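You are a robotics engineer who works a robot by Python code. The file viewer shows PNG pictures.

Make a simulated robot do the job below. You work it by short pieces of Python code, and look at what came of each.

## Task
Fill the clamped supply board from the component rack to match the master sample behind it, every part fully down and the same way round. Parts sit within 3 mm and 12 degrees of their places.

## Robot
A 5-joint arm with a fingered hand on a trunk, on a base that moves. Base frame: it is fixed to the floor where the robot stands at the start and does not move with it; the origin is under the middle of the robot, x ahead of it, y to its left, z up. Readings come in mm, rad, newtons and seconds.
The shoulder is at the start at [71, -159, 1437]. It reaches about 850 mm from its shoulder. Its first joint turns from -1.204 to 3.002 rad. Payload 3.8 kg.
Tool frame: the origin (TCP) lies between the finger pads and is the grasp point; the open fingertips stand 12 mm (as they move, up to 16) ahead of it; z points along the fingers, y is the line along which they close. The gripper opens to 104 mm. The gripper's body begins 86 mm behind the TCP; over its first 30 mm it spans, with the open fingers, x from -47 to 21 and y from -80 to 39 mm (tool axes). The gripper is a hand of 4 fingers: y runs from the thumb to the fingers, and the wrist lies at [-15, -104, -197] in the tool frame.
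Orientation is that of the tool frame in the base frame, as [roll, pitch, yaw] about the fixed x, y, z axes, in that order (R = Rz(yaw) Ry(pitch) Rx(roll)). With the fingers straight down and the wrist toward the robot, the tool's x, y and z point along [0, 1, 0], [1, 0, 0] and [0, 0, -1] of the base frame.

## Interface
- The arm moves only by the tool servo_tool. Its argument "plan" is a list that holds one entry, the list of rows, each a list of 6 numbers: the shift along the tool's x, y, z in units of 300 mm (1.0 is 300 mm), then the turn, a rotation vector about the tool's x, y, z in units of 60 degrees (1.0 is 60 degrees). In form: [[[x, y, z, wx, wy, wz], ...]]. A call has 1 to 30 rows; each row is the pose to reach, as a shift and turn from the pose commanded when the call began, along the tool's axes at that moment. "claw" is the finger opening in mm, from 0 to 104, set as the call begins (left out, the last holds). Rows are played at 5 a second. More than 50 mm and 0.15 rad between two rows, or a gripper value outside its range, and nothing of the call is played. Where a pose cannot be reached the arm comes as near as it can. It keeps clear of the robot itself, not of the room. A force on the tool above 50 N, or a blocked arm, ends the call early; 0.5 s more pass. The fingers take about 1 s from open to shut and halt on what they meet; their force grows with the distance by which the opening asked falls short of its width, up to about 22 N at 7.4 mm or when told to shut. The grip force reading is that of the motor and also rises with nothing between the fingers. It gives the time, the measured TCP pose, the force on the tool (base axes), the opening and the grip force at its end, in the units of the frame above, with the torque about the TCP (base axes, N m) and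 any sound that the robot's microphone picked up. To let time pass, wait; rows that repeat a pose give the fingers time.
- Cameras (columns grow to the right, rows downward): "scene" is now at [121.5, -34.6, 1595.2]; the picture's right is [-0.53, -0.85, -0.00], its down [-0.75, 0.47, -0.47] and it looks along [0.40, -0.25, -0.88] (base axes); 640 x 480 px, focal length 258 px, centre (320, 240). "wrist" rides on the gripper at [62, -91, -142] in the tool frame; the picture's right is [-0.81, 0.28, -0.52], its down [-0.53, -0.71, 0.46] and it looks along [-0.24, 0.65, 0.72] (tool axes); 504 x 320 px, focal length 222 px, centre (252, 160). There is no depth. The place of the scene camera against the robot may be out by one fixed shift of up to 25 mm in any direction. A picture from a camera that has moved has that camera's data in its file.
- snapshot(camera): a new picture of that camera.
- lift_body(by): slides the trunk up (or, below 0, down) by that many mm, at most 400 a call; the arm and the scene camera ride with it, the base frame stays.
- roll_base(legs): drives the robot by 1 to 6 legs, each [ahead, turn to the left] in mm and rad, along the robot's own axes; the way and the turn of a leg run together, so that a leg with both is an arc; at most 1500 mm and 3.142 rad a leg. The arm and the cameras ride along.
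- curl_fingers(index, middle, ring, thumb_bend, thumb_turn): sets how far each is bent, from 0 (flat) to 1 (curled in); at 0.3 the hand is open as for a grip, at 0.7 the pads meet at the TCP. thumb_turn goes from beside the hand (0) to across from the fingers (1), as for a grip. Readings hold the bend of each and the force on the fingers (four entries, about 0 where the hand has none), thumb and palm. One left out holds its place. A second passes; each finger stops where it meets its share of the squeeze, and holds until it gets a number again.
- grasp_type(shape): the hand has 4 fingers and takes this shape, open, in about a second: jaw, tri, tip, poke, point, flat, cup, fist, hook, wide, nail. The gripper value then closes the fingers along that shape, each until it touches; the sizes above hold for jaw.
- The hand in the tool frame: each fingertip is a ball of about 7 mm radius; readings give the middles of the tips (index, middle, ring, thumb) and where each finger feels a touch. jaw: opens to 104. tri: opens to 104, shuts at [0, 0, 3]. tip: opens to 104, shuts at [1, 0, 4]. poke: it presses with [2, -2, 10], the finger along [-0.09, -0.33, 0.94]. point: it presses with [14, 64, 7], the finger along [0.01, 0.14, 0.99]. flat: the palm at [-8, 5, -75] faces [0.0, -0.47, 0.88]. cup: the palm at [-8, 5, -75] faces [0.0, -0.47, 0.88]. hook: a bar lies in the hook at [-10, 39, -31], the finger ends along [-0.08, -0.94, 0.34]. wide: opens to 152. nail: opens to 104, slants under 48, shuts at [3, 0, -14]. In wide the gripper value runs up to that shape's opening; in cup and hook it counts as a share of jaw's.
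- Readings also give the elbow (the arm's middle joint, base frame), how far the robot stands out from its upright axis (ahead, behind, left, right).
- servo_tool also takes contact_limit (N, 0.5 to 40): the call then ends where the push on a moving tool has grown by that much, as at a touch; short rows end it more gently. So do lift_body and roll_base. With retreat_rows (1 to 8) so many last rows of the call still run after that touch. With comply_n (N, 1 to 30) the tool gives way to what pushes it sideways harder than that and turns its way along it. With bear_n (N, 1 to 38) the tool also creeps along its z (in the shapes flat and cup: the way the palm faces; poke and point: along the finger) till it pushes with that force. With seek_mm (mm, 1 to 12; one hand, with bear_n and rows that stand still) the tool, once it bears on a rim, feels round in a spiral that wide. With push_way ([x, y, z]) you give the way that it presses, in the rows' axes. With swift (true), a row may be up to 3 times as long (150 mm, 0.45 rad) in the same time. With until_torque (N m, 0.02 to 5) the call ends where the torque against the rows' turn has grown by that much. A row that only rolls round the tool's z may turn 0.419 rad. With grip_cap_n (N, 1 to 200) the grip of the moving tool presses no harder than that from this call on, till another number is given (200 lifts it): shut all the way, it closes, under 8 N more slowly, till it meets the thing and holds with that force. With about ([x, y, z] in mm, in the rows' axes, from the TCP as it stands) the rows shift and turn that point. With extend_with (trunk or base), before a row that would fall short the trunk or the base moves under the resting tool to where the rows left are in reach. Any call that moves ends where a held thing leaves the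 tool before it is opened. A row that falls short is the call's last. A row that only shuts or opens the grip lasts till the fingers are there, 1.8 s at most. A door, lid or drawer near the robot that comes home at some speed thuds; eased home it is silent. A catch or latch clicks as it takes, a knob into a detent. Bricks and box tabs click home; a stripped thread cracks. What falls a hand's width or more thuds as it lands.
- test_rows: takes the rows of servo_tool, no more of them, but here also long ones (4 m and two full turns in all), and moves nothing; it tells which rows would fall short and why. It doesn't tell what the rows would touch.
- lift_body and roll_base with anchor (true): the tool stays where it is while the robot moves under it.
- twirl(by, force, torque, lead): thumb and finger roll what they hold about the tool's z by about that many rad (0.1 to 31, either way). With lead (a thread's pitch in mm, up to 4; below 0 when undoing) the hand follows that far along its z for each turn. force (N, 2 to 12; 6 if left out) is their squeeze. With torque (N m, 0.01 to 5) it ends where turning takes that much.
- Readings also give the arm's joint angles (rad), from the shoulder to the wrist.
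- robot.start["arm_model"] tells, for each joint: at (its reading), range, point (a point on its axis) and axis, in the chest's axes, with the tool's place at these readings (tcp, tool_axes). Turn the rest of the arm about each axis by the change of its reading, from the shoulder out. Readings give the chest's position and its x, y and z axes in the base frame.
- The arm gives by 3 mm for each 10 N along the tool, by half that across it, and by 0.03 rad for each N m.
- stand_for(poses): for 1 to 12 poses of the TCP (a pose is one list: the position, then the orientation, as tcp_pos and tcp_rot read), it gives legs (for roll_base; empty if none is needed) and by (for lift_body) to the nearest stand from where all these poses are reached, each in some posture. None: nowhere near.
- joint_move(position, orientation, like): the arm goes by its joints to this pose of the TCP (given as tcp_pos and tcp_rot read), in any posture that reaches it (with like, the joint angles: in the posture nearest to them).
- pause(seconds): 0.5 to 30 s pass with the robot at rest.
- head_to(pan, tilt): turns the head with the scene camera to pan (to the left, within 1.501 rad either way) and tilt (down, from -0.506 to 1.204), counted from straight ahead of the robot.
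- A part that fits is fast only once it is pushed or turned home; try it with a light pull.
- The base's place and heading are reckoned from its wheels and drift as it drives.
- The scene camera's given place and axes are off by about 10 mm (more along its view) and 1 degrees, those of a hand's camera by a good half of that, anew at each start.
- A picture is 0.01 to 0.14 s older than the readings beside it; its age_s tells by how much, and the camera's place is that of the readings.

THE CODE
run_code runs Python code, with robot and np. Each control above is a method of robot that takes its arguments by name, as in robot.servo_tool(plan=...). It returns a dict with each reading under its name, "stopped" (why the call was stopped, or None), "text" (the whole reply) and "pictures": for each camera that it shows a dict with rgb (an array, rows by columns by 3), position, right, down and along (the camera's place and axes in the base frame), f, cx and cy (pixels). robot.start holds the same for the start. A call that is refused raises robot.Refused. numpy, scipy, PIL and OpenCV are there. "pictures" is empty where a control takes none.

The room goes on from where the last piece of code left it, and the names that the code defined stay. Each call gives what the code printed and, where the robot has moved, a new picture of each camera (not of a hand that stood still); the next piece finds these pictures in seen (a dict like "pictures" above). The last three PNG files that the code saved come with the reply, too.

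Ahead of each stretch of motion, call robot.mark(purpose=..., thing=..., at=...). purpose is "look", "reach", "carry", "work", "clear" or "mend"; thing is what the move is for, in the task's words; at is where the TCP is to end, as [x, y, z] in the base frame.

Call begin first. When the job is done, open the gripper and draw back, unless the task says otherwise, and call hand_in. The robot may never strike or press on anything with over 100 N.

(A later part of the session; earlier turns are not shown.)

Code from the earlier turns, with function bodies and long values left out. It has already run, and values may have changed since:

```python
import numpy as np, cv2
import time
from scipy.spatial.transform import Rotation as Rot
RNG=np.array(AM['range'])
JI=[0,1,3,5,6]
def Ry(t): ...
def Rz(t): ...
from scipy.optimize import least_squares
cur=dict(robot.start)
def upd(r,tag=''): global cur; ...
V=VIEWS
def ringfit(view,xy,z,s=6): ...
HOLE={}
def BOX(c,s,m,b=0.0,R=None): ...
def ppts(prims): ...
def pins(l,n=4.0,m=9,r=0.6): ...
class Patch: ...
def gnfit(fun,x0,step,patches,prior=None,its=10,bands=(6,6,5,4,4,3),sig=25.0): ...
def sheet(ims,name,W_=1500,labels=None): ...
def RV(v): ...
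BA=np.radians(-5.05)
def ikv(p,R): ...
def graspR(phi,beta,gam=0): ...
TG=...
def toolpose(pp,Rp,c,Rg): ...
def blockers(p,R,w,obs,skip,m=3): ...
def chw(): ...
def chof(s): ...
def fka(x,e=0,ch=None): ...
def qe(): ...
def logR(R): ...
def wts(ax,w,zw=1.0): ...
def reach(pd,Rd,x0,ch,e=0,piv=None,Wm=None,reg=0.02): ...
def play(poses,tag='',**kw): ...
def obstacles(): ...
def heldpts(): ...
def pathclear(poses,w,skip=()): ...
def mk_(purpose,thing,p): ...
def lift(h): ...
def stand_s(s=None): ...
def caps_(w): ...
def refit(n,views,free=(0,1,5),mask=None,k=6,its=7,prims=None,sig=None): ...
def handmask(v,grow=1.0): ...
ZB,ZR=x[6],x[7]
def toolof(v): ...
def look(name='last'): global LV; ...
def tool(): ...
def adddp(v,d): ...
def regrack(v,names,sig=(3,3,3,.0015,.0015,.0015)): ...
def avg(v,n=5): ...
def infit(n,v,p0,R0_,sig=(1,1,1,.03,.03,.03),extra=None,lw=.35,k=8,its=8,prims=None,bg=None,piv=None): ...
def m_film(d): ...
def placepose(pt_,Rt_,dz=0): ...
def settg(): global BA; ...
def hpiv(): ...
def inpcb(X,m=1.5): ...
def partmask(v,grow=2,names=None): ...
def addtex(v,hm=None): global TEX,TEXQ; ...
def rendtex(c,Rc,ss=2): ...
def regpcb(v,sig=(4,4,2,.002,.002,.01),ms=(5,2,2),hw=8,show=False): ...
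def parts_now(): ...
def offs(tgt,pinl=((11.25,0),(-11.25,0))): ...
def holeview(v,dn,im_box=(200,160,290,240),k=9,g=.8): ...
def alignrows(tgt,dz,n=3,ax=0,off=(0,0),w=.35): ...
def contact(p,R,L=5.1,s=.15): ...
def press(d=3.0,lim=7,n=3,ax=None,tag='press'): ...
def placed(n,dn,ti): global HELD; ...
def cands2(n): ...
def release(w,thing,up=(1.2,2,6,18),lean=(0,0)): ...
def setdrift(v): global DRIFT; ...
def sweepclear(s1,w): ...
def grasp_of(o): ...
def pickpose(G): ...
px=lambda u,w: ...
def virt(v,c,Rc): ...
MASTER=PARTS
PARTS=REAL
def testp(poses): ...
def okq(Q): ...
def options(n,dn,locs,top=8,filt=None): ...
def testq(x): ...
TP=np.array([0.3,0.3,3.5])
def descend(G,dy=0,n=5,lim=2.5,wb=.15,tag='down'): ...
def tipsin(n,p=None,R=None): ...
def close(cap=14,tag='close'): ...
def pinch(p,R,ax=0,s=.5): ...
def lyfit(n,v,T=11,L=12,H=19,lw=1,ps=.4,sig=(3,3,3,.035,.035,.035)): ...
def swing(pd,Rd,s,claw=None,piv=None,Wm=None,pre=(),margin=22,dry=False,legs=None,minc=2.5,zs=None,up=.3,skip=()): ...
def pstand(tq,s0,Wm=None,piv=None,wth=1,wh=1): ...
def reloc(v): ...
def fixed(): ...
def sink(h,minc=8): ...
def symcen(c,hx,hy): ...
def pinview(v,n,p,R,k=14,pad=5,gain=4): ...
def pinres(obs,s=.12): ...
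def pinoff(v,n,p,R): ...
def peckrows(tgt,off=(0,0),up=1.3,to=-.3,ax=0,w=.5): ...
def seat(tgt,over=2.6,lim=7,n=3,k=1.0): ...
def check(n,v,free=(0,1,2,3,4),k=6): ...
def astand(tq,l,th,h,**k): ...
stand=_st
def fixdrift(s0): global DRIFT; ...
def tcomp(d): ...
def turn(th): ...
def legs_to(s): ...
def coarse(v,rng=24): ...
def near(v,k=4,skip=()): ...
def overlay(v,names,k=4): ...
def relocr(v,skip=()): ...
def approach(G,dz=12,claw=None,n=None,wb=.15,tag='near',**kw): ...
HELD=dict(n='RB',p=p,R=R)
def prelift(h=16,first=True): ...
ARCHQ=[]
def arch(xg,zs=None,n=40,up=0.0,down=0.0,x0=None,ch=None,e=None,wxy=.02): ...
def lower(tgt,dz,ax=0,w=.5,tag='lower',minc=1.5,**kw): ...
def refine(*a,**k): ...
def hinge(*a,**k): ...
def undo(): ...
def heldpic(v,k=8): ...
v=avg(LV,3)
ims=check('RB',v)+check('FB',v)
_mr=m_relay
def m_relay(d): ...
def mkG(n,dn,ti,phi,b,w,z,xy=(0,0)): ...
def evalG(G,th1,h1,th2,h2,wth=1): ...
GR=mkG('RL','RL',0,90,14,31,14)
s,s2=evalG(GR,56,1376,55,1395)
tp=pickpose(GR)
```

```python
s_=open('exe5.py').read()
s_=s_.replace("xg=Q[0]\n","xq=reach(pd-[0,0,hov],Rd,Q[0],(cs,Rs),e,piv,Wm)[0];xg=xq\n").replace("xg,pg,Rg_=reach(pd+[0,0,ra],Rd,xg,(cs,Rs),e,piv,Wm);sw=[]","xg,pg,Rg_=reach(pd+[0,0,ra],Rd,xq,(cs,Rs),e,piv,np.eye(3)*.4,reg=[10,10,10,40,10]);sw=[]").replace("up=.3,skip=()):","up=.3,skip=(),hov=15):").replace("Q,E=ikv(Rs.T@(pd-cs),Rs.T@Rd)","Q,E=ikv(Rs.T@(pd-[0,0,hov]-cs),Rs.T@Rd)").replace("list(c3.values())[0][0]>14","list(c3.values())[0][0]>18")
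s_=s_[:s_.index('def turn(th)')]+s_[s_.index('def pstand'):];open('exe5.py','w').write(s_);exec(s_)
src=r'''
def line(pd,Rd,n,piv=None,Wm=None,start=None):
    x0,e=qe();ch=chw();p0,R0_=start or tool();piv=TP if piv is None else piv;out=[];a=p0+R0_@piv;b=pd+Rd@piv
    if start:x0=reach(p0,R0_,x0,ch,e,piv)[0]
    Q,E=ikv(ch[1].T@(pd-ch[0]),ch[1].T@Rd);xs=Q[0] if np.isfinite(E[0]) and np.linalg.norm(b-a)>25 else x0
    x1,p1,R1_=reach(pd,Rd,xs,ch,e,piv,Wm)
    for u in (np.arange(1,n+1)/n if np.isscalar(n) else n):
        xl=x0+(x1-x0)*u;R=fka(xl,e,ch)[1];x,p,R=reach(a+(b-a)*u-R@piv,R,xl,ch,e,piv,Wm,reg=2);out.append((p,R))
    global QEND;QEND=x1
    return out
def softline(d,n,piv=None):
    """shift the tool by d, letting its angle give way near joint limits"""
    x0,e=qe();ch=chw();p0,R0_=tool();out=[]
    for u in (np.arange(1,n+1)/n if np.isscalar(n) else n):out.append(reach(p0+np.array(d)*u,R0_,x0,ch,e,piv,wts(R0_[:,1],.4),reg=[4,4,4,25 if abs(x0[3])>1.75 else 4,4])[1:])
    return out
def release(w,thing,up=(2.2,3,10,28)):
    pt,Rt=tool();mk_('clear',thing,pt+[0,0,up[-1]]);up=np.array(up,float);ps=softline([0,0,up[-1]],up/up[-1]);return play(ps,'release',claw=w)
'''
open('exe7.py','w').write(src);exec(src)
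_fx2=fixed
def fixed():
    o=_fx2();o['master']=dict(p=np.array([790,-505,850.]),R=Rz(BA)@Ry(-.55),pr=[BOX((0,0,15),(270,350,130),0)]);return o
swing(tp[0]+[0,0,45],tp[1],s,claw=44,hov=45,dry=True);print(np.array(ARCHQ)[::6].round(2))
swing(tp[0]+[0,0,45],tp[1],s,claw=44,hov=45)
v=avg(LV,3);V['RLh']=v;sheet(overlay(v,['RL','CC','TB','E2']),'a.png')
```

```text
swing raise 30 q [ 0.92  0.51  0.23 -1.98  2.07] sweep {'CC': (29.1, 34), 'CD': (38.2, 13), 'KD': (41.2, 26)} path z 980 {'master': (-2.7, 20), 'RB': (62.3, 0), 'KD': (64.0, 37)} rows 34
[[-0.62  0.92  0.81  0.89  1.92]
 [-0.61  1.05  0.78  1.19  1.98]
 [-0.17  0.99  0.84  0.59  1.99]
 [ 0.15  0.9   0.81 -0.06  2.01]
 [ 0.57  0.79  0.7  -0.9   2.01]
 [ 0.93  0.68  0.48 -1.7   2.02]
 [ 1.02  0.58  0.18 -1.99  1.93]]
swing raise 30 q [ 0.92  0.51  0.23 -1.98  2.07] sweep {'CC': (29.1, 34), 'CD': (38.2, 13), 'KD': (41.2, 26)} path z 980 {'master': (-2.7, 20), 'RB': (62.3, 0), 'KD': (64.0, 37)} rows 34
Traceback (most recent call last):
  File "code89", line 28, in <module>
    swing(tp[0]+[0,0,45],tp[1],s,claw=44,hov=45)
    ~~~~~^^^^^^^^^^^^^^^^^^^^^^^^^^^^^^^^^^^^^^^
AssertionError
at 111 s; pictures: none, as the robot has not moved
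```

```python
src=r'''
def reach(pd,Rd,x0,ch,e=0,piv=None,Wm=None,reg=0.02):
    piv=TP if piv is None else piv;Wm=np.eye(3) if Wm is None else Wm;t=pd+Rd@piv;reg=np.array(reg)
    def f(x):
        p,R=fka(x,e,ch);return np.r_[(p+R@piv-t)*5,Wm@logR(R@Rd.T)*100,(x-x0)*reg,max(0,.5-x[2])*150,max(0,abs(x[3])-1.93)*300]
    lo=RNG[JI,0]+[.03,.25,.15,.03,.03];hi=RNG[JI,1]-.03
    x=least_squares(f,np.clip(x0,lo+1e-4,hi-1e-4),bounds=(lo,hi),xtol=1e-6,ftol=1e-8).x
    return (x,)+fka(x,e,ch)
'''
open('exe7.py','a').write(src);exec(src)
s_=open('exe5.py').read()
s_=s_.replace("for z in([zs] if zs else [None]+list(range(880,1000,20))):\n        d=pre+arch(xg,z,up=up,x0=x0,ch=ch,e=e)","for z,wxy in[(z,a) for z in([zs] if zs else [None]+list(range(880,1000,20))) for a in(.02,.15)]:\n        d=pre+arch(xg,z,up=up,x0=x0,ch=ch,e=e,wxy=wxy)")
open('exe5.py','w').write(s_);exec(s_)
s6=open('exe6.py').read().replace("(x-xl)*[10,14,10,8,10]]","(x-xl)*[10,14,10,8,10],max(0,.5-x[2])*150,max(0,abs(x[3])-1.93)*300]");open('exe6.py','w').write(s6);exec(s6)
swing(tp[0]+[0,0,45],tp[1],s,claw=44,hov=45,dry=True);print(np.array(ARCHQ)[::6].round(2))
swing(tp[0]+[0,0,45],tp[1],s,claw=44,hov=45)
v=avg(LV,3);V['RLh']=v;sheet(overlay(v,['RL','CC','TB','E2']),'a.png')
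```

```text
swing raise 30 q [ 0.82  0.52  0.41 -1.98  1.52] sweep {'CC': (28.6, 33), 'KD': (37.4, 26), 'CD': (39.1, 22)} path z None {'RB': (53.5, 0), 'KD': (63.7, 37), 'FB': (64.8, 0)} rows 32
[[-0.62  0.92  0.81  0.89  1.92]
 [-0.62  1.    0.81  1.08  1.94]
 [-0.56  0.98  0.85  1.04  1.91]
 [-0.5   0.95  0.93  0.95  1.88]
 [ 0.71  0.63  0.5  -1.93  1.3 ]
 [ 0.75  0.58  0.5  -1.93  1.31]
 [ 0.77  0.54  0.5  -1.93  1.23]]
swing raise 30 q [ 0.82  0.52  0.41 -1.98  1.52] sweep {'CC': (28.6, 33), 'KD': (37.4, 26), 'CD': (39.1, 22)} path z None {'RB': (53.5, 0), 'KD': (63.7, 37), 'FB': (64.8, 0)} rows 32
Traceback (most recent call last):
  File "code90", line 17, in <module>
    swing(tp[0]+[0,0,45],tp[1],s,claw=44,hov=45)
    ~~~~~^^^^^^^^^^^^^^^^^^^^^^^^^^^^^^^^^^^^^^^
AssertionError: (5, "row 5, 6, 7, 8, 9, 10, 11, 12, 13, 14, 15, 16, 17, 18, 19, 20, 21, 22, 23, 24, 25, 26, 27, 28, 29, 30 (row 5: the arm can't take that pose from this posture; short by 9.0 mm and 0.035 rad; another posture of the arm reaches the last pose; with extend_with the robot looks for a place from which the rows are in reach)")
at 111 s; pictures: scene, wrist
```

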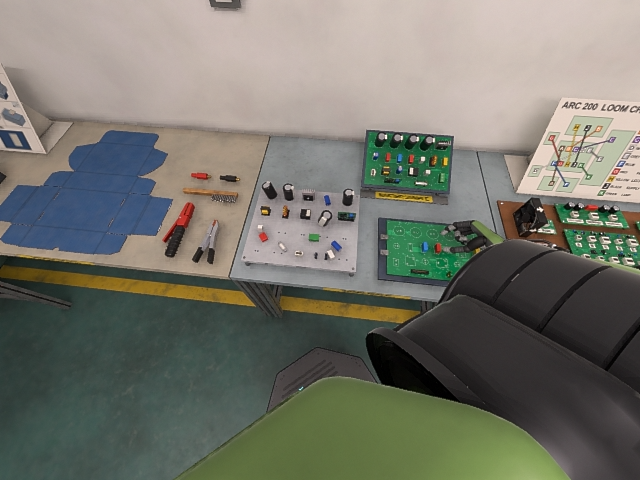

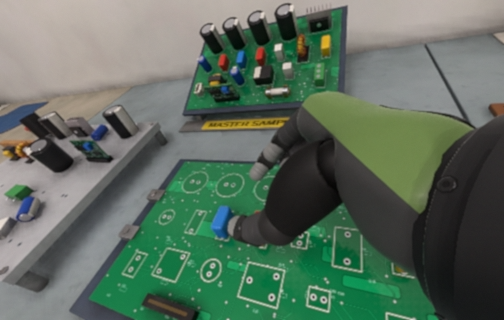

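```python
src=r'''
def flatobs(skip=()):
    B=[];
    for n,o in obstacles().items():
        if n in skip:continue
        X=ppts(o['pr']);lo,hi=X.min(0),X.max(0);B.append((o['p']+o['R']@((lo+hi)/2),o['R'],(hi-lo)/2,n))
    return np.array([b[0] for b in B]),np.array([b[1] for b in B]),np.array([b[2] for b in B]),[b[3] for b in B]
def curve(x0,xg,ch,e,w,m=26,skip=(),n=22):
    """smooth joint curve that keeps m mm of room, except near its ends"""
    C,Rb,Hs,nm=flatobs(skip);S_=np.r_[caps_(w)[[0,3,7,11,12,15,19,23,26,29,36,39,44,48,49,53,55,57,58]],heldpts()[::3]];U=np.linspace(0,1,n);B=np.stack([U*(1-U)**3*9,6*2*U**2*(1-U)**2,9*U**3*(1-U)],1);base=x0+(xg-x0)*U[:,None]
    def dist(Q):
        ps=[fka(x,e,ch) for x in Q];X=np.array([S_[:,:3]@R.T+p for p,R in ps]);Y=np.abs(np.einsum('nsbi,bij->nsbj',X[:,:,None]-C,Rb))-Hs
        d=np.linalg.norm(np.maximum(Y,0),axis=-1)+np.minimum(Y.max(-1),0)-S_[None,:,3,None];return d.min(1),np.array([p+R@TP for p,R in ps])
    d0,P0=dist(base);lo=np.minimum([-1.08,-.1,.5,-1.92,-2.9],np.minimum(x0,xg));hi=np.maximum([2.8,1.28,2.35,1.92,2.9],np.maximum(x0,xg))
    need=np.minimum(m,np.minimum(d0[0]+U[:,None]*160,d0[-1]+(1-U[:,None])*160))
    def f(a):
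        Q=base+B@a.reshape(3,5);d,P_=dist(Q)
        return np.r_[np.maximum(need-d,0).ravel()*1.5,np.maximum(lo-Q,0).ravel()*300,np.maximum(Q-hi,0).ravel()*300,(np.maximum(-.25-Q[:,0],0)*np.maximum(.38-Q[:,1],0))*900,np.diff(P_,axis=0).ravel()*.12,np.diff(Q,axis=0).ravel()*40,a*2]
    best=None
    for a0 in(np.zeros(15),np.tile([0,.1,.3,0,0],3)):
        s=least_squares(f,a0,max_nfev=30,x_scale=.1,diff_step=None,ftol=1e-3)
        if best is None or s.cost<best.cost:best=s
        if np.max(need-dist(base+B@s.x.reshape(3,5))[0])<4:break
    U=np.linspace(0,1,60);B=np.stack([U*(1-U)**3*9,6*2*U**2*(1-U)**2,9*U**3*(1-U)],1);Q=x0+(xg-x0)*U[:,None]+B@best.x.reshape(3,5);ARCHQ[:]=list(Q)
    return [fka(x,e,ch) for x in Q]
def playlong(ps,tag,claw=None):
    t=testp(ps[:30]);assert t is None,t
    r=play(ps[:30],tag,**({} if claw is None else dict(claw=claw)))
    if len(ps)>30:r=play(ps[30:],tag)
    assert r['stopped'] is None and not any('reach' in k for k in r),r['text'];return r
def resample(dense,vmax=42,wmax=0.135,ease=True):
    s=[0]
    for (a,A),(b,B) in zip(dense[:-1],dense[1:]):s.append(s[-1]+max(np.linalg.norm(b-a)/vmax,Rot.from_matrix(A.T@B).magnitude()/wmax,1e-9))
    s=np.array(s);L=s[-1];n=int(np.ceil(L))+2;v=np.ones(n);v[0]=.5;v[-1]=.3
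    if n>3:v[-2]=.7
    out=[]
    for x in np.cumsum(v)/v.sum()*L:
        i=max(min(np.searchsorted(s,x-1e-9),len(s)-1),1);u=(x-s[i-1])/(s[i]-s[i-1]);(a,A),(b,B)=dense[i-1],dense[i];out.append((a+(b-a)*u,A@RV(logR(A.T@B)*u)))
    return out
def swing(pd,Rd,s,claw=None,piv=None,Wm=None,pre=(),margin=22,dry=False,legs=None,minc=2.5,skip=(),tr=0,rot=True):
    """trunk up (if it is to rise), arm into the posture for (pd,Rd) at stand s (raised if the base's move needs it), then the base. tr: extra trunk height"""
    s0=stand();x0,e=qe();c,Rc=chw();w=max(claw or 0,cur['gripper_width']) if not HELD else cur['gripper_width']+3;h1=min(s[3]+tr,1486) if s[3]+tr-s0[3]>3 else s0[3];s=s.copy()
    if not rot:s[:3]=s0[:3]
    cs,Rs=chof(s) if rot else (c+[0,0,s[3]-s0[3]],Rc);Q,E=ikv(Rs.T@(pd-cs),Rs.T@Rd);xq=reach(pd,Rd,Q[0],(cs,Rs),e,piv,Wm)[0]
    for ra in range(0,260,15) if rot else [0]:
        xg=xq if ra==0 else reach(pd+[0,0,ra],Rd,xq,(cs,Rs),e,piv,np.eye(3)*.4,reg=[10,10,10,30,10])[0];sw=[]
        for u in np.linspace(0,1,40):
            su=s0+(s-s0)*u if legs is None else legs[1](u);su[3]=h1;sw.append(fka(xg,e,chof(su)))
        cl=pathclear(sw,w)
        if list(cl.values())[0][0]>margin:break
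    ch=(c+[0,0,h1-s0[3]],Rc)
    if len(pre) and h1-s0[3]<=12:x0=reach(*pre[-1],x0,(c,Rc),e)[0];pre=[(p+[0,0,h1-s0[3]],R) for p,R in [tool()]+list(pre)]
    else:pre=[]
    d=curve(x0,xg,ch,e,w,skip=skip);c2=pathclear(d[2:],w,skip);ps=resample(pre+d);print('swing raise',ra,'q',xg.round(2),'sweep',cl,'path',c2,'rows',len(ps))
    if dry:return
    assert (not rot or list(cl.values())[0][0]>margin) and list(c2.values())[0][0]>minc
    if h1>s0[3]:lift(h1)
    playlong(ps,'swing',claw)
    if legs is not None:s0=stand();r=upd(robot.roll_base(legs=legs[0]),'roll');look();fixdrift(s0);print('roll',r['stopped'],stand_s())
    elif rot:turn(s[2])
'''
open('exe8.py','w').write(src);exec(src)
t=time.time();swing(tp[0]+[0,0,12],tp[1],s,claw=44,tr=65,dry=True);print(time.time()-t,np.array(ARCHQ)[::10].round(2))
swing(tp[0]+[0,0,12],tp[1],s,claw=44,tr=65)
v=avg(LV,3);V['RLh']=v;sheet(overlay(v,['RL','CC','TB','E2']),'a.png')
```

```text
swing raise 0 q [ 0.61  0.45  0.66 -1.92  2.17] sweep {'CC': (32.2, 34), 'CD': (43.4, 12), 'KD': (43.9, 26)} path {'master': (24.1, 33), 'pcb': (25.5, 39), 'table': (26.8, 32)} rows 21
1.123382329940796 [[-0.62  0.92  0.81  0.89  1.92]
 [-0.47  0.86  0.77  0.39  2.02]
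 [-0.27  0.81  0.73 -0.11  2.1 ]
 [-0.05  0.74  0.69 -0.61  2.15]
 [ 0.19  0.65  0.67 -1.1   2.18]
 [ 0.42  0.55  0.66 -1.55  2.19]]
swing raise 0 q [ 0.61  0.45  0.66 -1.92  2.17] sweep {'CC': (32.2, 34), 'CD': (43.4, 12), 'KD': (43.9, 26)} path {'master': (24.1, 33), 'pcb': (25.5, 39), 'table': (26.8, 32)} rows 21
lift 65.9 None stand (-24,-245,33.7,1442) tcp [ 475.  -573.7  924.2]
[swing] t 117.3 rows 21 stop None tcp [ 566.5 -389.7  924.9] err [3.  0.4 4.6] [-0.  -0.5  0.3] F [-0.2, 0.8, -0.9] w 42.3 g 0.1 h 1441.9 {"joints allow a turn about the tool's z of": [0.175, -0.175]}
turn 22.4 None stand (-24,-245,56.1,1442) wanted 56.1
at 119 s; pictures: scene, wrist, a.png
```

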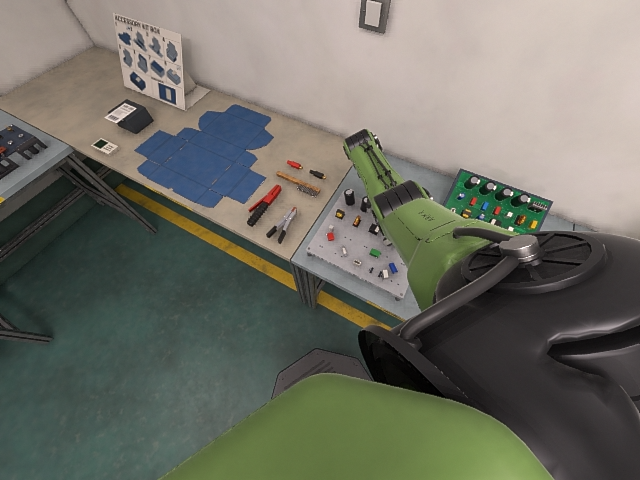

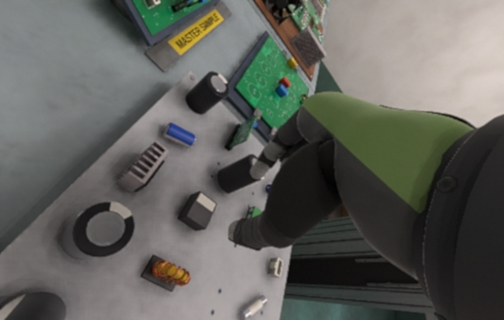

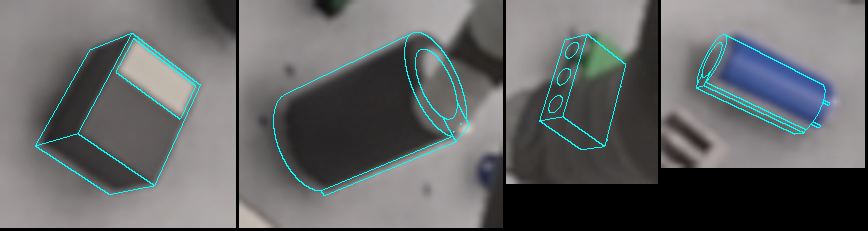

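```python
regrack(v,['RL','CB','TO','CD','CC'],sig=(3,3,1.5,.002,.002,.008));setdrift(v)
p,R,im=refit('RL',[v]);PARTS['RL'].update(p=p,R=R);p,R,im2=refit('E2',[v,V['r2'],V['r3'],V['r1']]);PARTS['E2'].update(p=p,R=R)
tp=pickpose(GR);print(tp[0]-tool()[0]);s=pstand((tp[0]+[0,0,3],tp[1]),(np.degrees(stand()[2]),1375),wth=300,wh=5,Wm=wts(tp[1][:,1],.15))
sink(1375,minc=1.5);v=avg(LV,2);regrack(v,['RL','CB','TO','CC'],sig=(2,2,1.5,.002,.002,.003));tipsin('RL')
descend(GR,n=3);v=avg(LV,3);V['RLd']=v;regrack(v,['RL','CB','TO','CC'],sig=(2,2,1.5,.002,.002,.003));tipsin('RL');sheet(overlay(v,['RL'],7)+im2,'a.png')
```

```text
reg [1.48 1.33 0.81] [ 1.11 -0.93  1.35] rms 5.5 {'h2b': [-0.2, -0.3], 'h5a': [0.2, 0.1], 'h5b': [0.2, 0.1], 'h7b': [0.3, 0.0]}
drift [3.6 5. ] 0.53 stand (-23,-244,56.2,1442)
RL refit [ 1.16  0.48 -0.15] sd [0.07 0.05 0.29] rms 4.4
E2 refit [-0.29 -0.26 -0.14] sd [0.07 0.05 0.19] rms 5.4
[ -2.25  -4.05 -81.48]
stand (-23,-244,56.2,1377) [ 0.63  0.45  0.58 -1.86  2.17] [-0.  0.  0.]
sink -66 {'RL': (4.3, 11), 'TO': (13.0, 11), 'CC': (19.9, 11)}
lift -66.5 None stand (-23,-244,56.2,1376) tcp [ 578.4 -152.3  858.9]
reg [ 0.66 -0.04  1.04] [-1.09 -4.13 -0.46] rms 5.9 {'h5b': [0.3, 0.2]}
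tips in part [[-3.2, 26.1, 29.4], [-3.1, -33.3, 30.7]] above rack [np.float64(29.7), np.float64(30.7)] [0.1, 0.1, 0.0, 0.0, 0.1, 0.0]
turn left over (tool axes) [-0. -0.  0.] {'RL': (3.3, 0), 'rack': (6.5, 2), 'TO': (10.3, 1)}
[down] t 121.7 rows 3 stop None tcp [ 574.3 -156.3  842.3] err [-2.4  0.1 -1.3] [-0.1  0.2 -0.1] F [-0.8, 0.2, 0.4] w 42.3 g 0.1 h 1376.1 {"joints allow a turn about the tool's z of": [0.0, -0.698]}
reg [0.5  0.16 0.75] [-3.93 -6.69  2.63] rms 6.7 {'h5b': [-0.1, -0.1]}
tips in part [[0.4, 30.8, 12.6], [-0.2, -28.6, 13.8]] above rack [np.float64(12.9), np.float64(13.8)] [0.1, 0.0, 0.1, 0.0, 0.0, 0.0]
at 122 s; pictures: scene, wrist, a.png
```

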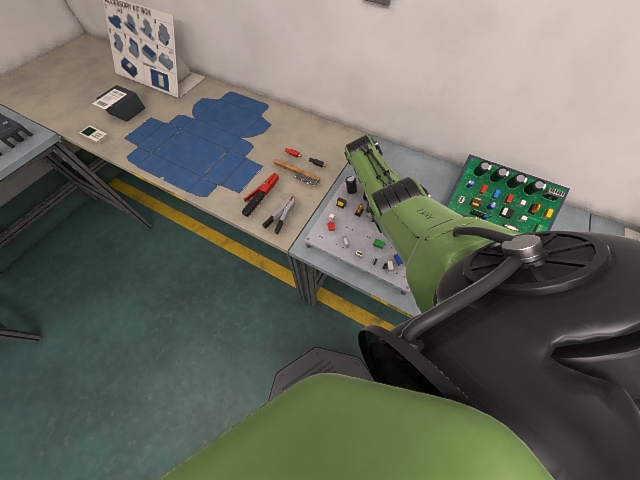

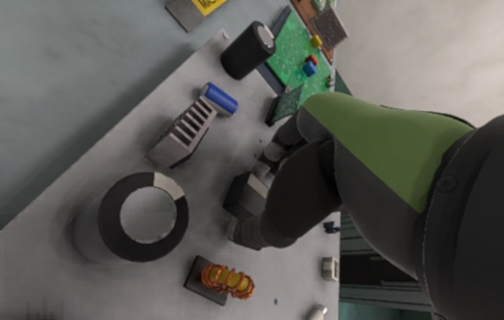

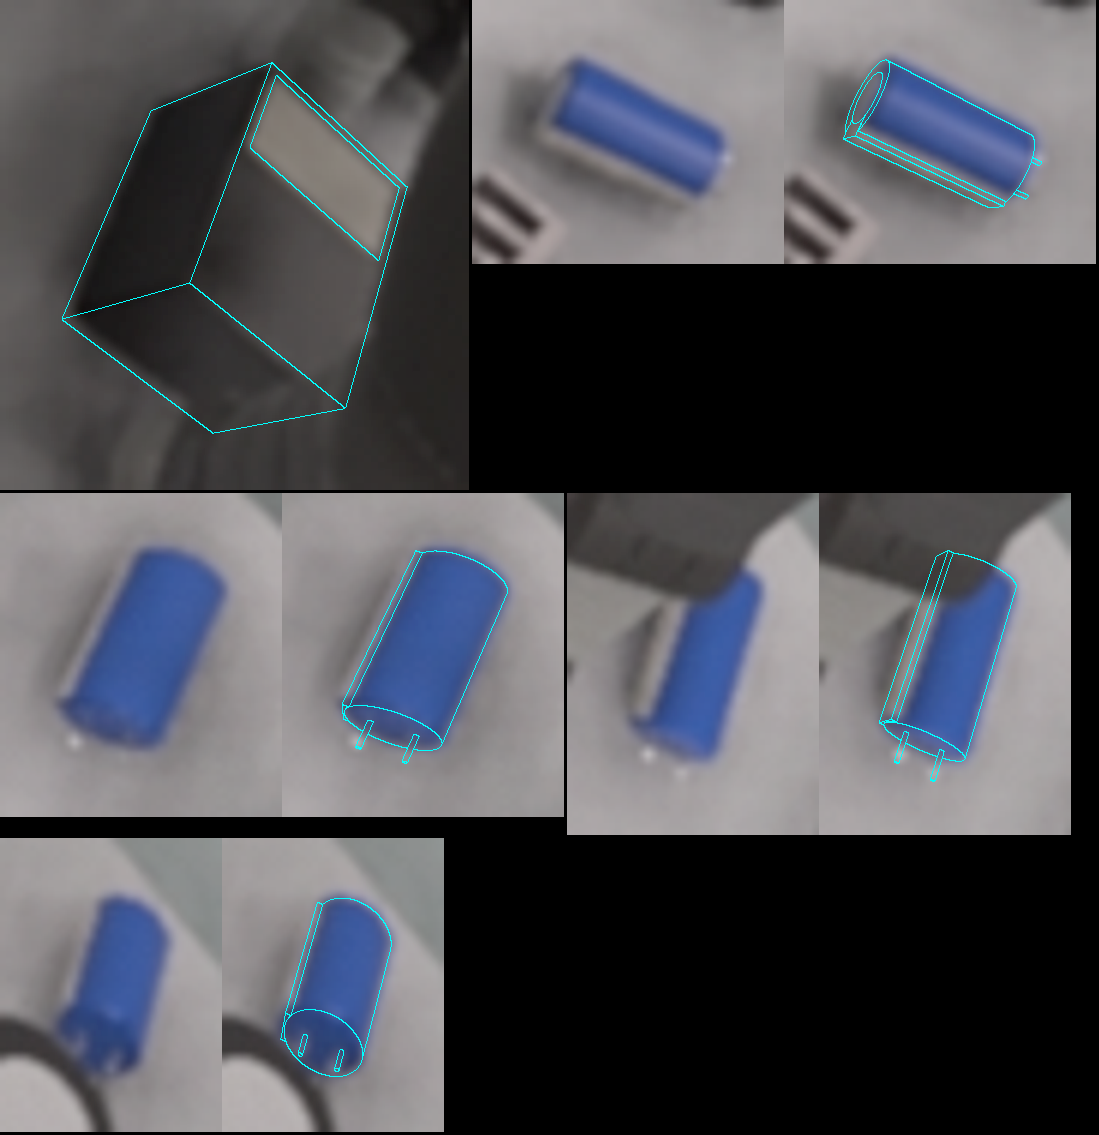

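```python
def grip(d=(0,0,0),cap=14,n=4):
    pt,Rt=tool();ps=line(pt+np.array(d,float)+[0,0,1e-2],Rt,[.7]+[1]*(n-1),Wm=wts(Rt[:,1],.15));r=play(ps,'close',claw=0,grip_cap_n=cap);print(cur['finger forces'],[cur['fingertips'][i] for i in(0,3)]);return r
def standfit(n,v,ax,lw=1,ps=.6,sig=(1,1.5,1,.012,.012,.012),prims=None):
    global HELD
    P_=PARTS[n];pt,Rt=toolof(v)
    ex=lambda p,R:np.r_[((pt+Rt@p)[2]-P_['p'][2])/.5,pinch(p,R,ax,ps) if ax is not None else []]
    p,R,im=infit(n,v,Rt.T@(P_['p']-pt),Rt.T@P_['R'],sig=sig,extra=ex,lw=lw,prims=prims);print('height, pinch',np.round(ex(p,R),2));tipsin(n,pt+Rt@p,Rt@R);HELD=dict(n=n,p=p,R=R);return im
grip(PARTS['RL']['R']@[0,-.8,.5]);v=avg(LV,4);V['RLg']=v;regrack(v,['CB','TO','CC','CD'],sig=(2,2,1.5,.002,.002,.003));im=standfit('RL',v,1)
tgt=TG['RL'][0];mk_('carry','relay',placepose(*tgt)[0])
lift(1445);print(cur['finger forces'],cur['contact_force']);v=avg(LV,4);V['RLl']=v;im2=refine(v,s=.5,sr=.015,ax=1,ps=.6,use_pins=False);sheet([im,im2],'a.png',1700)
s=pstand(placepose(*tgt,3),(np.degrees(stand()[2]),1394),wth=300)
```

```text
[close] t 123.0 rows 4 stop None tcp [ 574.8 -156.1  842.1] err [-1.1 -0.1 -1.1] [ 0.2  0.5 -0.1] F [0.1, 0.6, -0.1] w 27.7 g 14.3 h 1376.1 {'mean force': [0.01, 0.07, 0.25], 'touch': [[0.9, 17.1, 3.7], None, None, [0.1, -14.6, 2.9]], "joints allow a turn about the tool's z of": [0.0, -0.698]}
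[11.9, 0.0, 0.0, 0.0, 12.2, 0.0] [[0.9, 21.1, 3.8], [0.2, -20.5, 3.0]]
reg [ 0.69 -0.63  0.22] [ 1.95 -3.6   1.77] rms 6.7 {'h5b': [-0.1, -0.0]}
RL infit [ 0.22  0.7   0.43  0.36  0.99 -1.27] sd [0.16 0.24 0.3  0.43 0.45 0.4 ] rms 5.0
height, pinch [-0.91  1.6 ]
tips in part [[0.6, 21.7, 12.4], [0.3, -19.9, 12.9]] above rack [np.float64(11.9), np.float64(12.7)] [11.9, 0.0, 0.0, 0.0, 12.2, 0.0]
lift 68.9 None stand (-23,-242,56.2,1444) tcp [ 575.5 -155.5  910.5]
[12.6, 0.1, 0.1, 0.0, 12.8, 0.1] [0.3, 0.0, -0.6]
pins [] RL infit [-0.78  1.2   1.28  0.25 -0.39 -0.06] sd [0.1  0.18 0.24 0.49 0.51 0.44] rms 5.6
stand (-23,-242,56.2,1397) [-0.98  0.82  0.76  0.96  0.28] [0. 0. 0.]
at 124 s; pictures: scene, wrist, a.png
```

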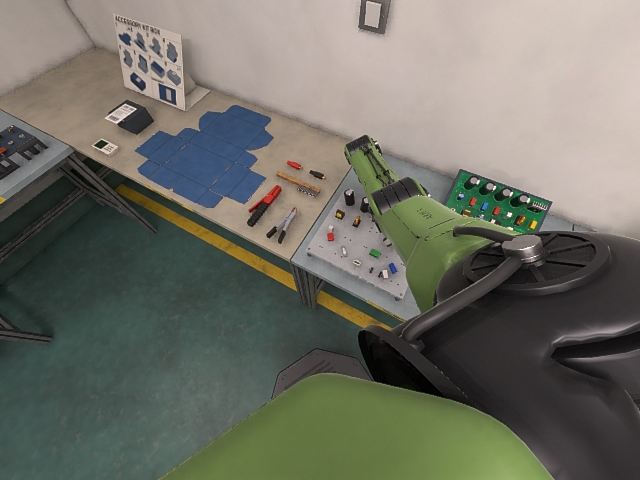

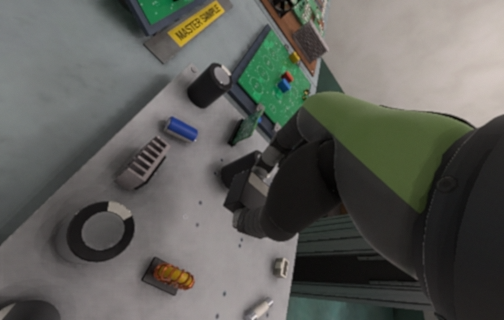

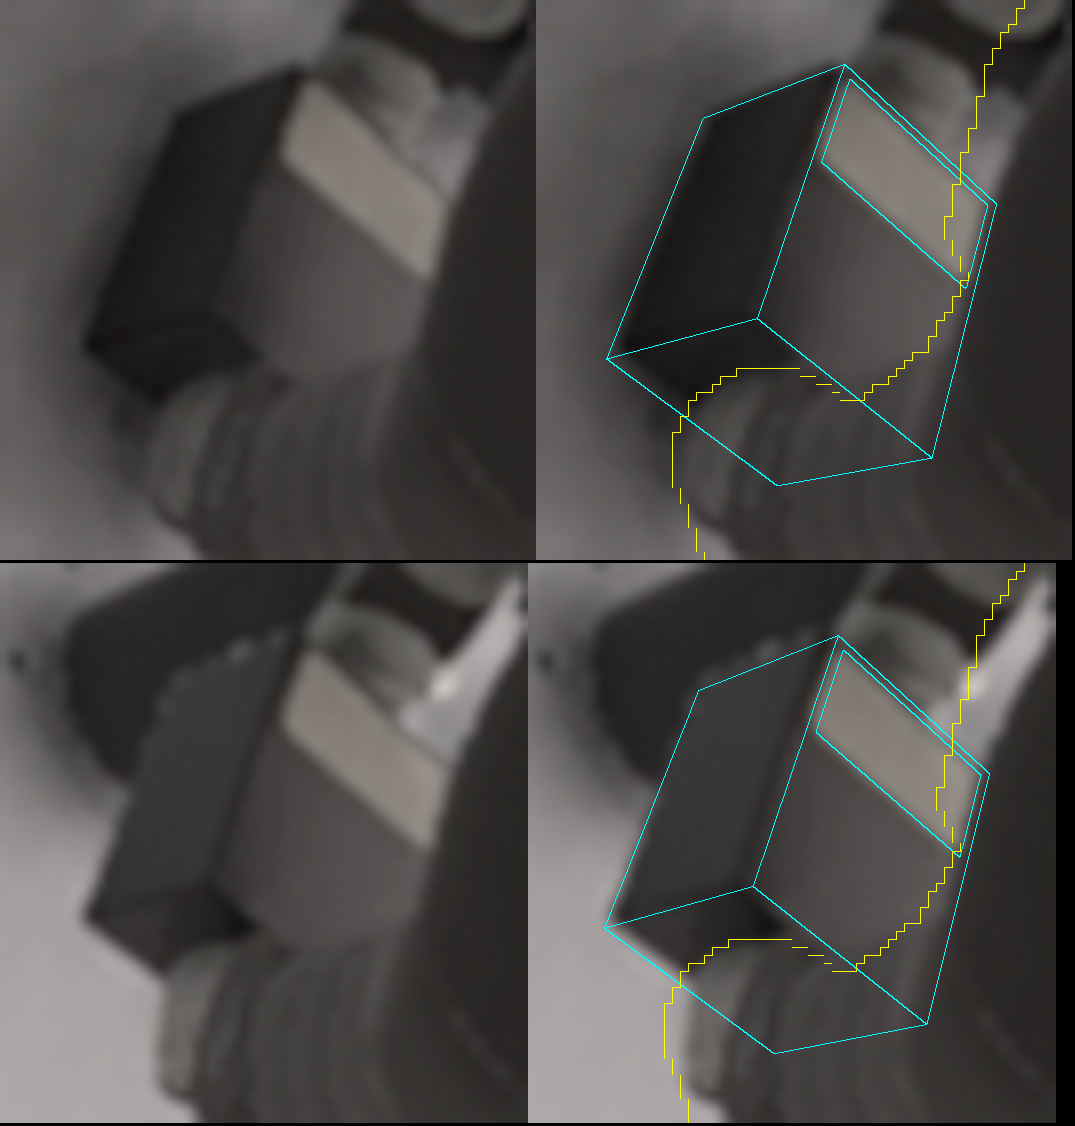

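```python
def dimfit(n,views,free,pfree=(0,1,5),k=4,its=8,sd0=1.5):
    P_=PARTS[n];pfree=list(pfree);npf=len(pfree);d0=P_['d'].copy();X=ppts(P_['mk'](d0))
    def fun(x):
        e=np.zeros(6);e[pfree]=x[:npf];d=d0.copy();d[free]+=x[npf:];return P_['mk'](d),P_['p']+e[:3],RV(e[3:])@P_['R']
    Ps=[Patch(V[k_],X@P_['R'].T+P_['p'],mask=handmask(V[k_],3),pad=8) for k_ in views];Ps=[a for a in Ps if a.ok]
    x,sd,rms=gnfit(fun,np.zeros(npf+len(free)),np.r_[np.array([.2,.2,.2,.015,.015,.015])[pfree],[.25]*len(free)],Ps,lambda x:x/np.r_[np.array([3,3,1,.1,.1,.1])[pfree],[sd0]*len(free)],its=its)
    pr,p,R=fun(x);d=d0.copy();d[free]+=x[npf:];P_.update(d=d,p=p,R=R);print(n,'pose',x[:npf].round(2),'d',d.round(1),'rms',round(rms,1));return [a.pic(pr,p,R,k=k) for a in Ps]
ims=dimfit('RL',['r2','r3','RLh','FBh','FBd'],[0,1,2,3,4],k=3)
ims+=dimfit('HS',['r2','r3','RLh','FBh'],[0,1,2,3,4,5,6],k=3)
ims+=dimfit('TO',['r3','r4','RLh','RLl'],[0,1,3,4,5],k=3)
dimfit('CB',['r2','r3','RLh'],[0,1,2,3]);dimfit('CD',['r1','r2','RLh','FBh'],[0,1,2,3])
sheet(ims,'a.png')
for k in('RLg','RLl'):
    if k=='RLg':im=standfit('RL',V[k],None)
    else:im2=hinge(V[k],s=.3)
    print(pinch(HELD['p'],HELD['R'],1,1))
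sheet([im2],'b.png')
```

```text
RL pose [-0.92 -0.34  0.01] d [25.5 31.1 19.9  3.4 14.3] rms 4.7
HS pose [-0.06  0.   -0.  ] d [40.5  3.7 35.8  9.5 32.6  3.9 24.1 -2.5] rms 7.0
TO pose [-0.69  0.09 -0.  ] d [32.7 19.   1.4 15.9  7.8 18.4] rms 7.2
CB pose [-0.01 -0.06 -0.02] d [16.8 50.1 11.1 14.4 10. ] rms 5.2
CD pose [ 0.03 -0.03  0.01] d [16.8 49.8 11.5 14.3 10. ] rms 5.3
RL infit [-0.14  1.52 -0.02  0.37  0.65 -0.8 ] sd [0.18 0.26 0.34 0.41 0.45 0.4 ] rms 4.9
height, pinch [0.1]
tips in part [[-0.8, 19.0, 80.6], [-1.2, -22.7, 81.1]] above rack [np.float64(80.7), np.float64(81.4)] [12.6, 0.1, 0.1, 0.0, 12.8, 0.1]
[np.float64(-0.26212640159838624)]
RL infit [ 0.39  0.29  0.25  0.22  1.91 -0.07] sd [0.1  0.13 0.19 0.35 0.53 0.36] rms 5.1
[np.float64(-0.5649619376855542)]
at 124 s; pictures: a.png, b.png
```

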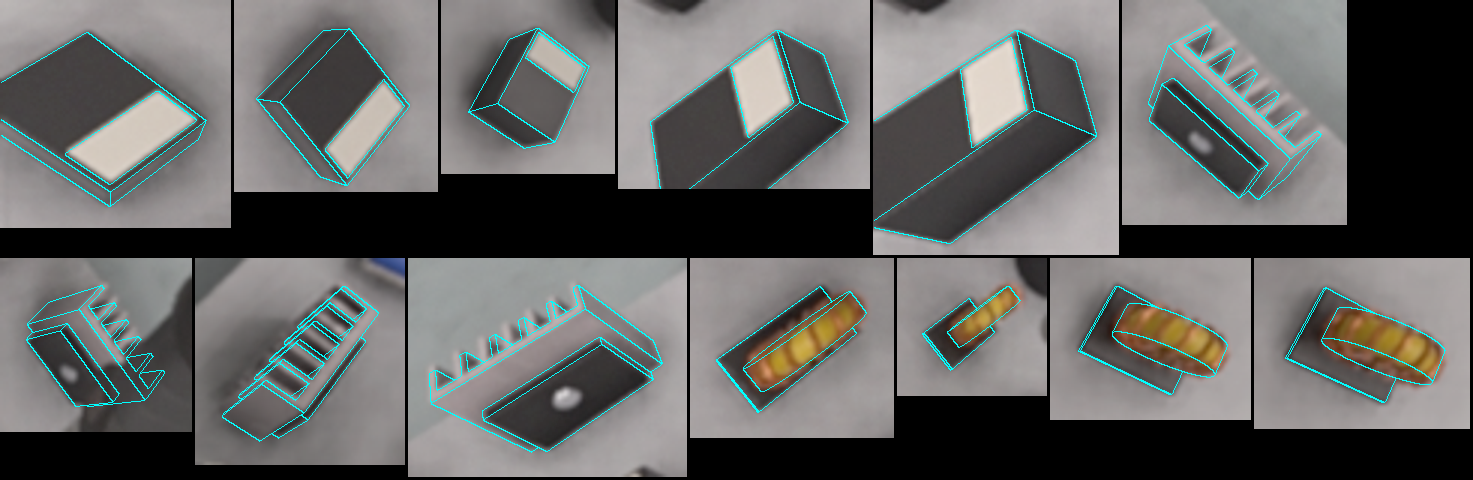

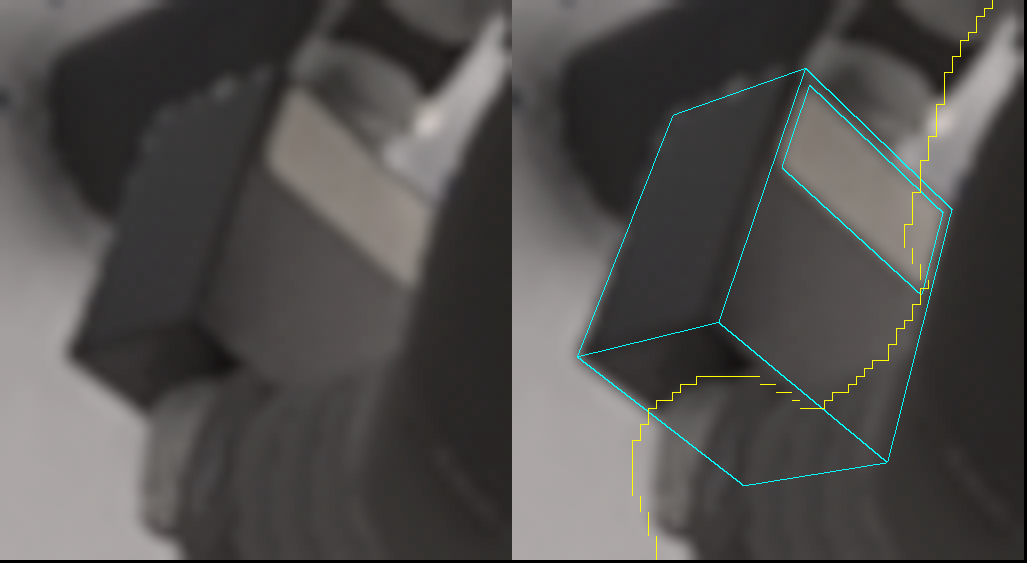

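```python
s=pstand(placepose(*tgt,3),(np.degrees(stand()[2]),1394),wth=300)
swing(*placepose(*tgt,14),s,piv=hpiv(),rot=False);v=avg(LV,3);reloc(v);offs(tgt,((0,11),(8,-11),(-8,-11)))
s=pstand(placepose(*tgt,3),(np.degrees(stand()[2]),1394),wth=300);sink(s[3],minc=4)
v=avg(LV,4);V['RLp']=v;regpcb(v);im=refine(v,s=.3,sr=.012,ax=1,ps=.5,use_pins=False);offs(tgt,((0,11),(8,-11),(-8,-11)));sheet([im],'a.png')
```

```text
stand (-23,-242,56.2,1404) [-0.95  0.79  0.72  0.96  0.24] [0. 0. 0.]
swing raise 0 q [-0.98  0.82  0.74  0.99  0.27] sweep {'RB': (39.1, 0), 'clips': (43.8, 0), 'pcb': (49.1, 0)} path {'master': (23.7, 23), 'pcb': (25.4, 37), 'CD': (25.6, 9)} rows 30
Traceback (most recent call last):
  File "code95", line 3, in <module>
    swing(*placepose(*tgt,14),s,piv=hpiv(),rot=False);v=avg(LV,3);reloc(v);offs(tgt,((0,11),(8,-11),(-8,-11)))
    ~~~~~^^^^^^^^^^^^^^^^^^^^^^^^^^^^^^^^^^^^^^^^^^^^
AssertionError: (25, "row 25, 26, 27, 28, 29, 30 (row 25: the arm can't take that pose from this posture; short by 18.0 mm and 0.087 rad; another posture of the arm reaches the last pose; with extend_with the robot looks for a place from which the rows are in reach)")
at 124 s; pictures: scene, wrist
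```

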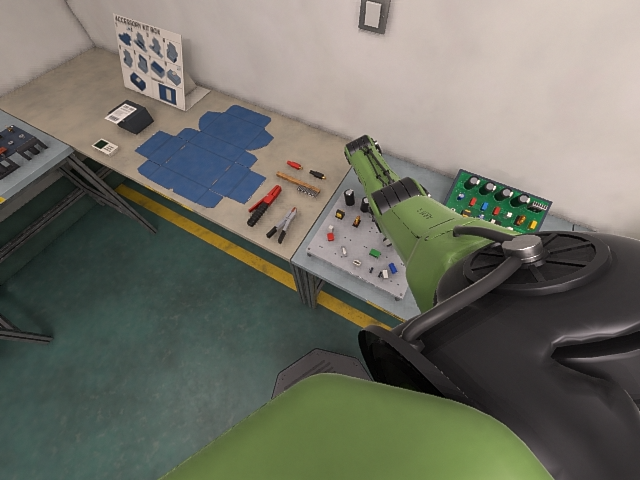

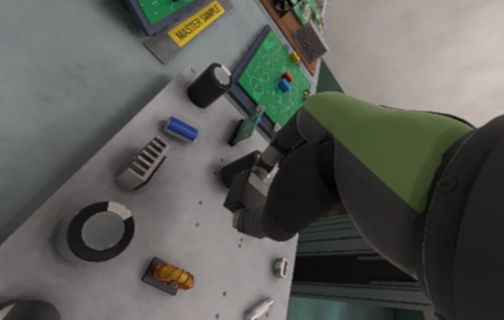

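```python
print(np.array(ARCHQ)[::4].round(2))
x0,e=qe();ch=chw();print(x0,e)
for k in(30,):
    ps=resample([fka(x,e,ch) for x in ARCHQ]);print([ikv(ch[1].T@(p-ch[0]),ch[1].T@R)[0][0].round(2).tolist() for p,R in ps[20:]])
print(testq(ARCHQ[-1]))
```

```text
[[ 0.64  0.45  0.55 -1.85  2.17]
 [ 0.47  0.58  0.73 -1.89  2.06]
 [ 0.3   0.65  0.89 -1.85  1.91]
 [ 0.15  0.69  1.04 -1.75  1.74]
 [-0.    0.71  1.16 -1.61  1.56]
 [-0.15  0.72  1.26 -1.43  1.38]
 [-0.28  0.74  1.33 -1.22  1.22]
 [-0.41  0.77  1.37 -0.99  1.07]
 [-0.53  0.81  1.38 -0.75  0.94]
 [-0.64  0.85  1.37 -0.51  0.83]
 [-0.73  0.91  1.32 -0.26  0.74]
 [-0.82  0.95  1.25 -0.    0.66]
 [-0.88  0.98  1.15  0.25  0.58]
 [-0.93  0.98  1.02  0.51  0.49]
 [-0.97  0.91  0.87  0.78  0.38]]
[ 0.64  0.45  0.55 -1.85  2.17] -0.003365080699368279
[[-0.68, 0.88, 1.35, -0.39, 0.79], [-0.74, 0.91, 1.32, -0.24, 0.74], [-0.79, 0.94, 1.28, -0.08, 0.69], [-0.84, 0.97, 1.21, 0.09, 0.63], [-0.89, 0.98, 1.13, 0.29, 0.57], [-0.94, 0.98, 1.01, 0.52, 0.49], [-0.96, 0.94, 0.91, 0.71, 0.41], [-0.97, 0.88, 0.82, 0.87, 0.34], [-0.98, 0.84, 0.76, 0.96, 0.29], [-0.98, 0.82, 0.74, 0.99, 0.27]]
None
at 124 s; pictures: scene, wrist
```

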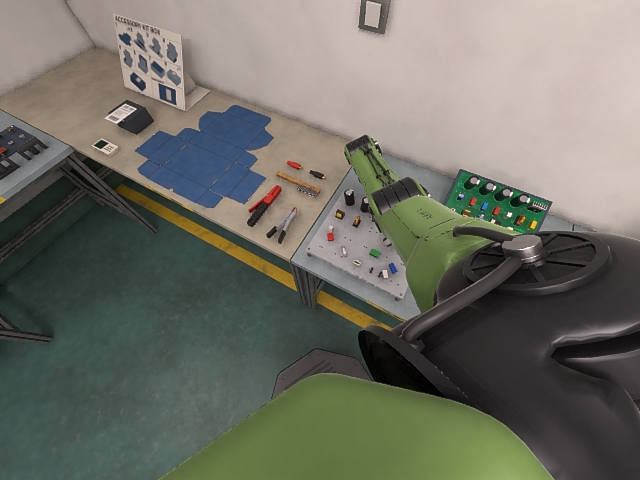

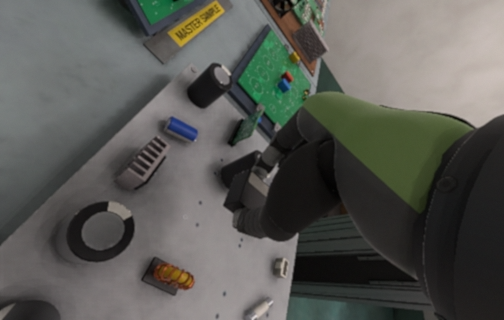

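```python
src=r'''
def rows_from(poses,ref):
    p0,R0_=ref;out=[];prev=np.zeros(3)
    for p,R in poses:
        w=logR(R0_.T@R);a=np.linalg.norm(w)
        if a>1e-6:
            w2=w*(a-2*np.pi)/a
            if np.linalg.norm(w2-prev)<np.linalg.norm(w-prev):w=w2
        prev=w;out.append(np.r_[R0_.T@(p-p0)/300,w/np.radians(60)].tolist())
    return out
'''
open('exe8.py','a').write(src);exec(src)
RLP=((0,11),(8,-11),(-8,-11))
swing(*placepose(*tgt,14),s,piv=hpiv(),rot=False);v=avg(LV,3);reloc(v);offs(tgt,RLP)
s=pstand(placepose(*tgt,3),(np.degrees(stand()[2]),1394),wth=300);sink(s[3],minc=3)
v=avg(LV,4);V['RLp']=v;regpcb(v);im=refine(v,s=.3,sr=.012,ax=1,ps=.5,use_pins=False);offs(tgt,RLP);sheet([im],'a.png')
```

```text
swing raise 0 q [-0.98  0.82  0.74  0.99  0.27] sweep {'RB': (39.1, 0), 'clips': (43.8, 0), 'pcb': (49.1, 0)} path {'master': (23.7, 23), 'pcb': (25.4, 37), 'CD': (25.6, 9)} rows 30
Traceback (most recent call last):
  File "code97", line 15, in <module>
    swing(*placepose(*tgt,14),s,piv=hpiv(),rot=False);v=avg(LV,3);reloc(v);offs(tgt,RLP)
    ~~~~~^^^^^^^^^^^^^^^^^^^^^^^^^^^^^^^^^^^^^^^^^^^^
AssertionError: (25, "row 25, 26, 27, 28, 29, 30 (row 25: the arm can't take that pose from this posture; short by 18.0 mm and 0.087 rad; another posture of the arm reaches the last pose; with extend_with the robot looks for a place from which the rows are in reach)")
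at 124 s; pictures: scene, wrist
```

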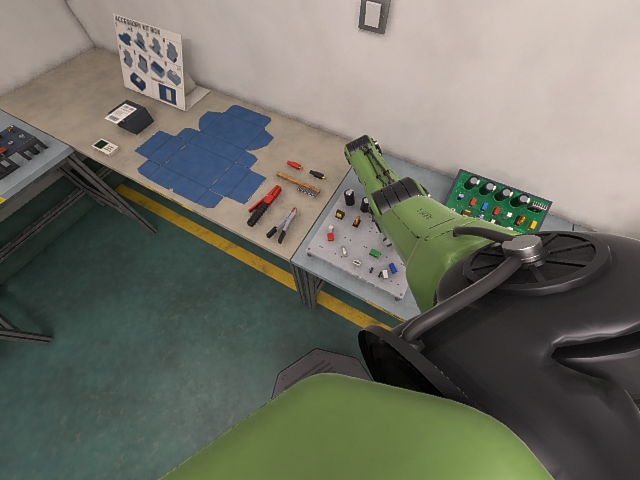

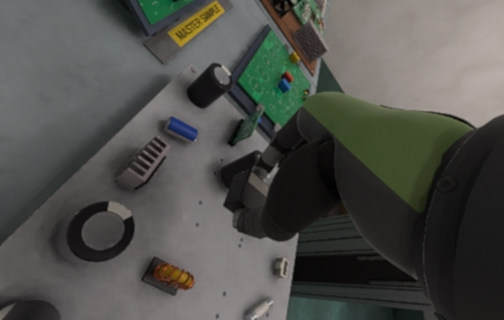

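```python
Qs=np.array(ARCHQ);print([round(np.degrees(np.linalg.norm(r[3:]))*np.radians(60)) for r in rows_from(ps,tool())][18:])
for name,idx in(('even',np.linspace(1,59,30)),('fine end',np.r_[np.linspace(3,40,12),np.linspace(41,59,18)])):
    print(name,testp([fka(Qs[int(i)],e,ch) for i in idx]))
for q in(Qs[49],Qs[52],Qs[55]):print(q.round(2),testq(q))
```

```text
[121, 129, 136, 144, 151, 158, 166, 172, 176, 179, 180, 180]
even (27, "row 27 (row 27: the arm can't take that pose from this posture; short by 26.0 mm and 0.052 rad; another posture of the arm reaches the last pose; with extend_with the robot looks for a place from which the rows are in reach)")
fine end None
[-0.9   0.98  1.12  0.32  0.56] None
[-0.93  0.98  1.02  0.51  0.49] None
[-0.96  0.94  0.91  0.72  0.41] None
at 124 s; pictures: scene, wrist
```

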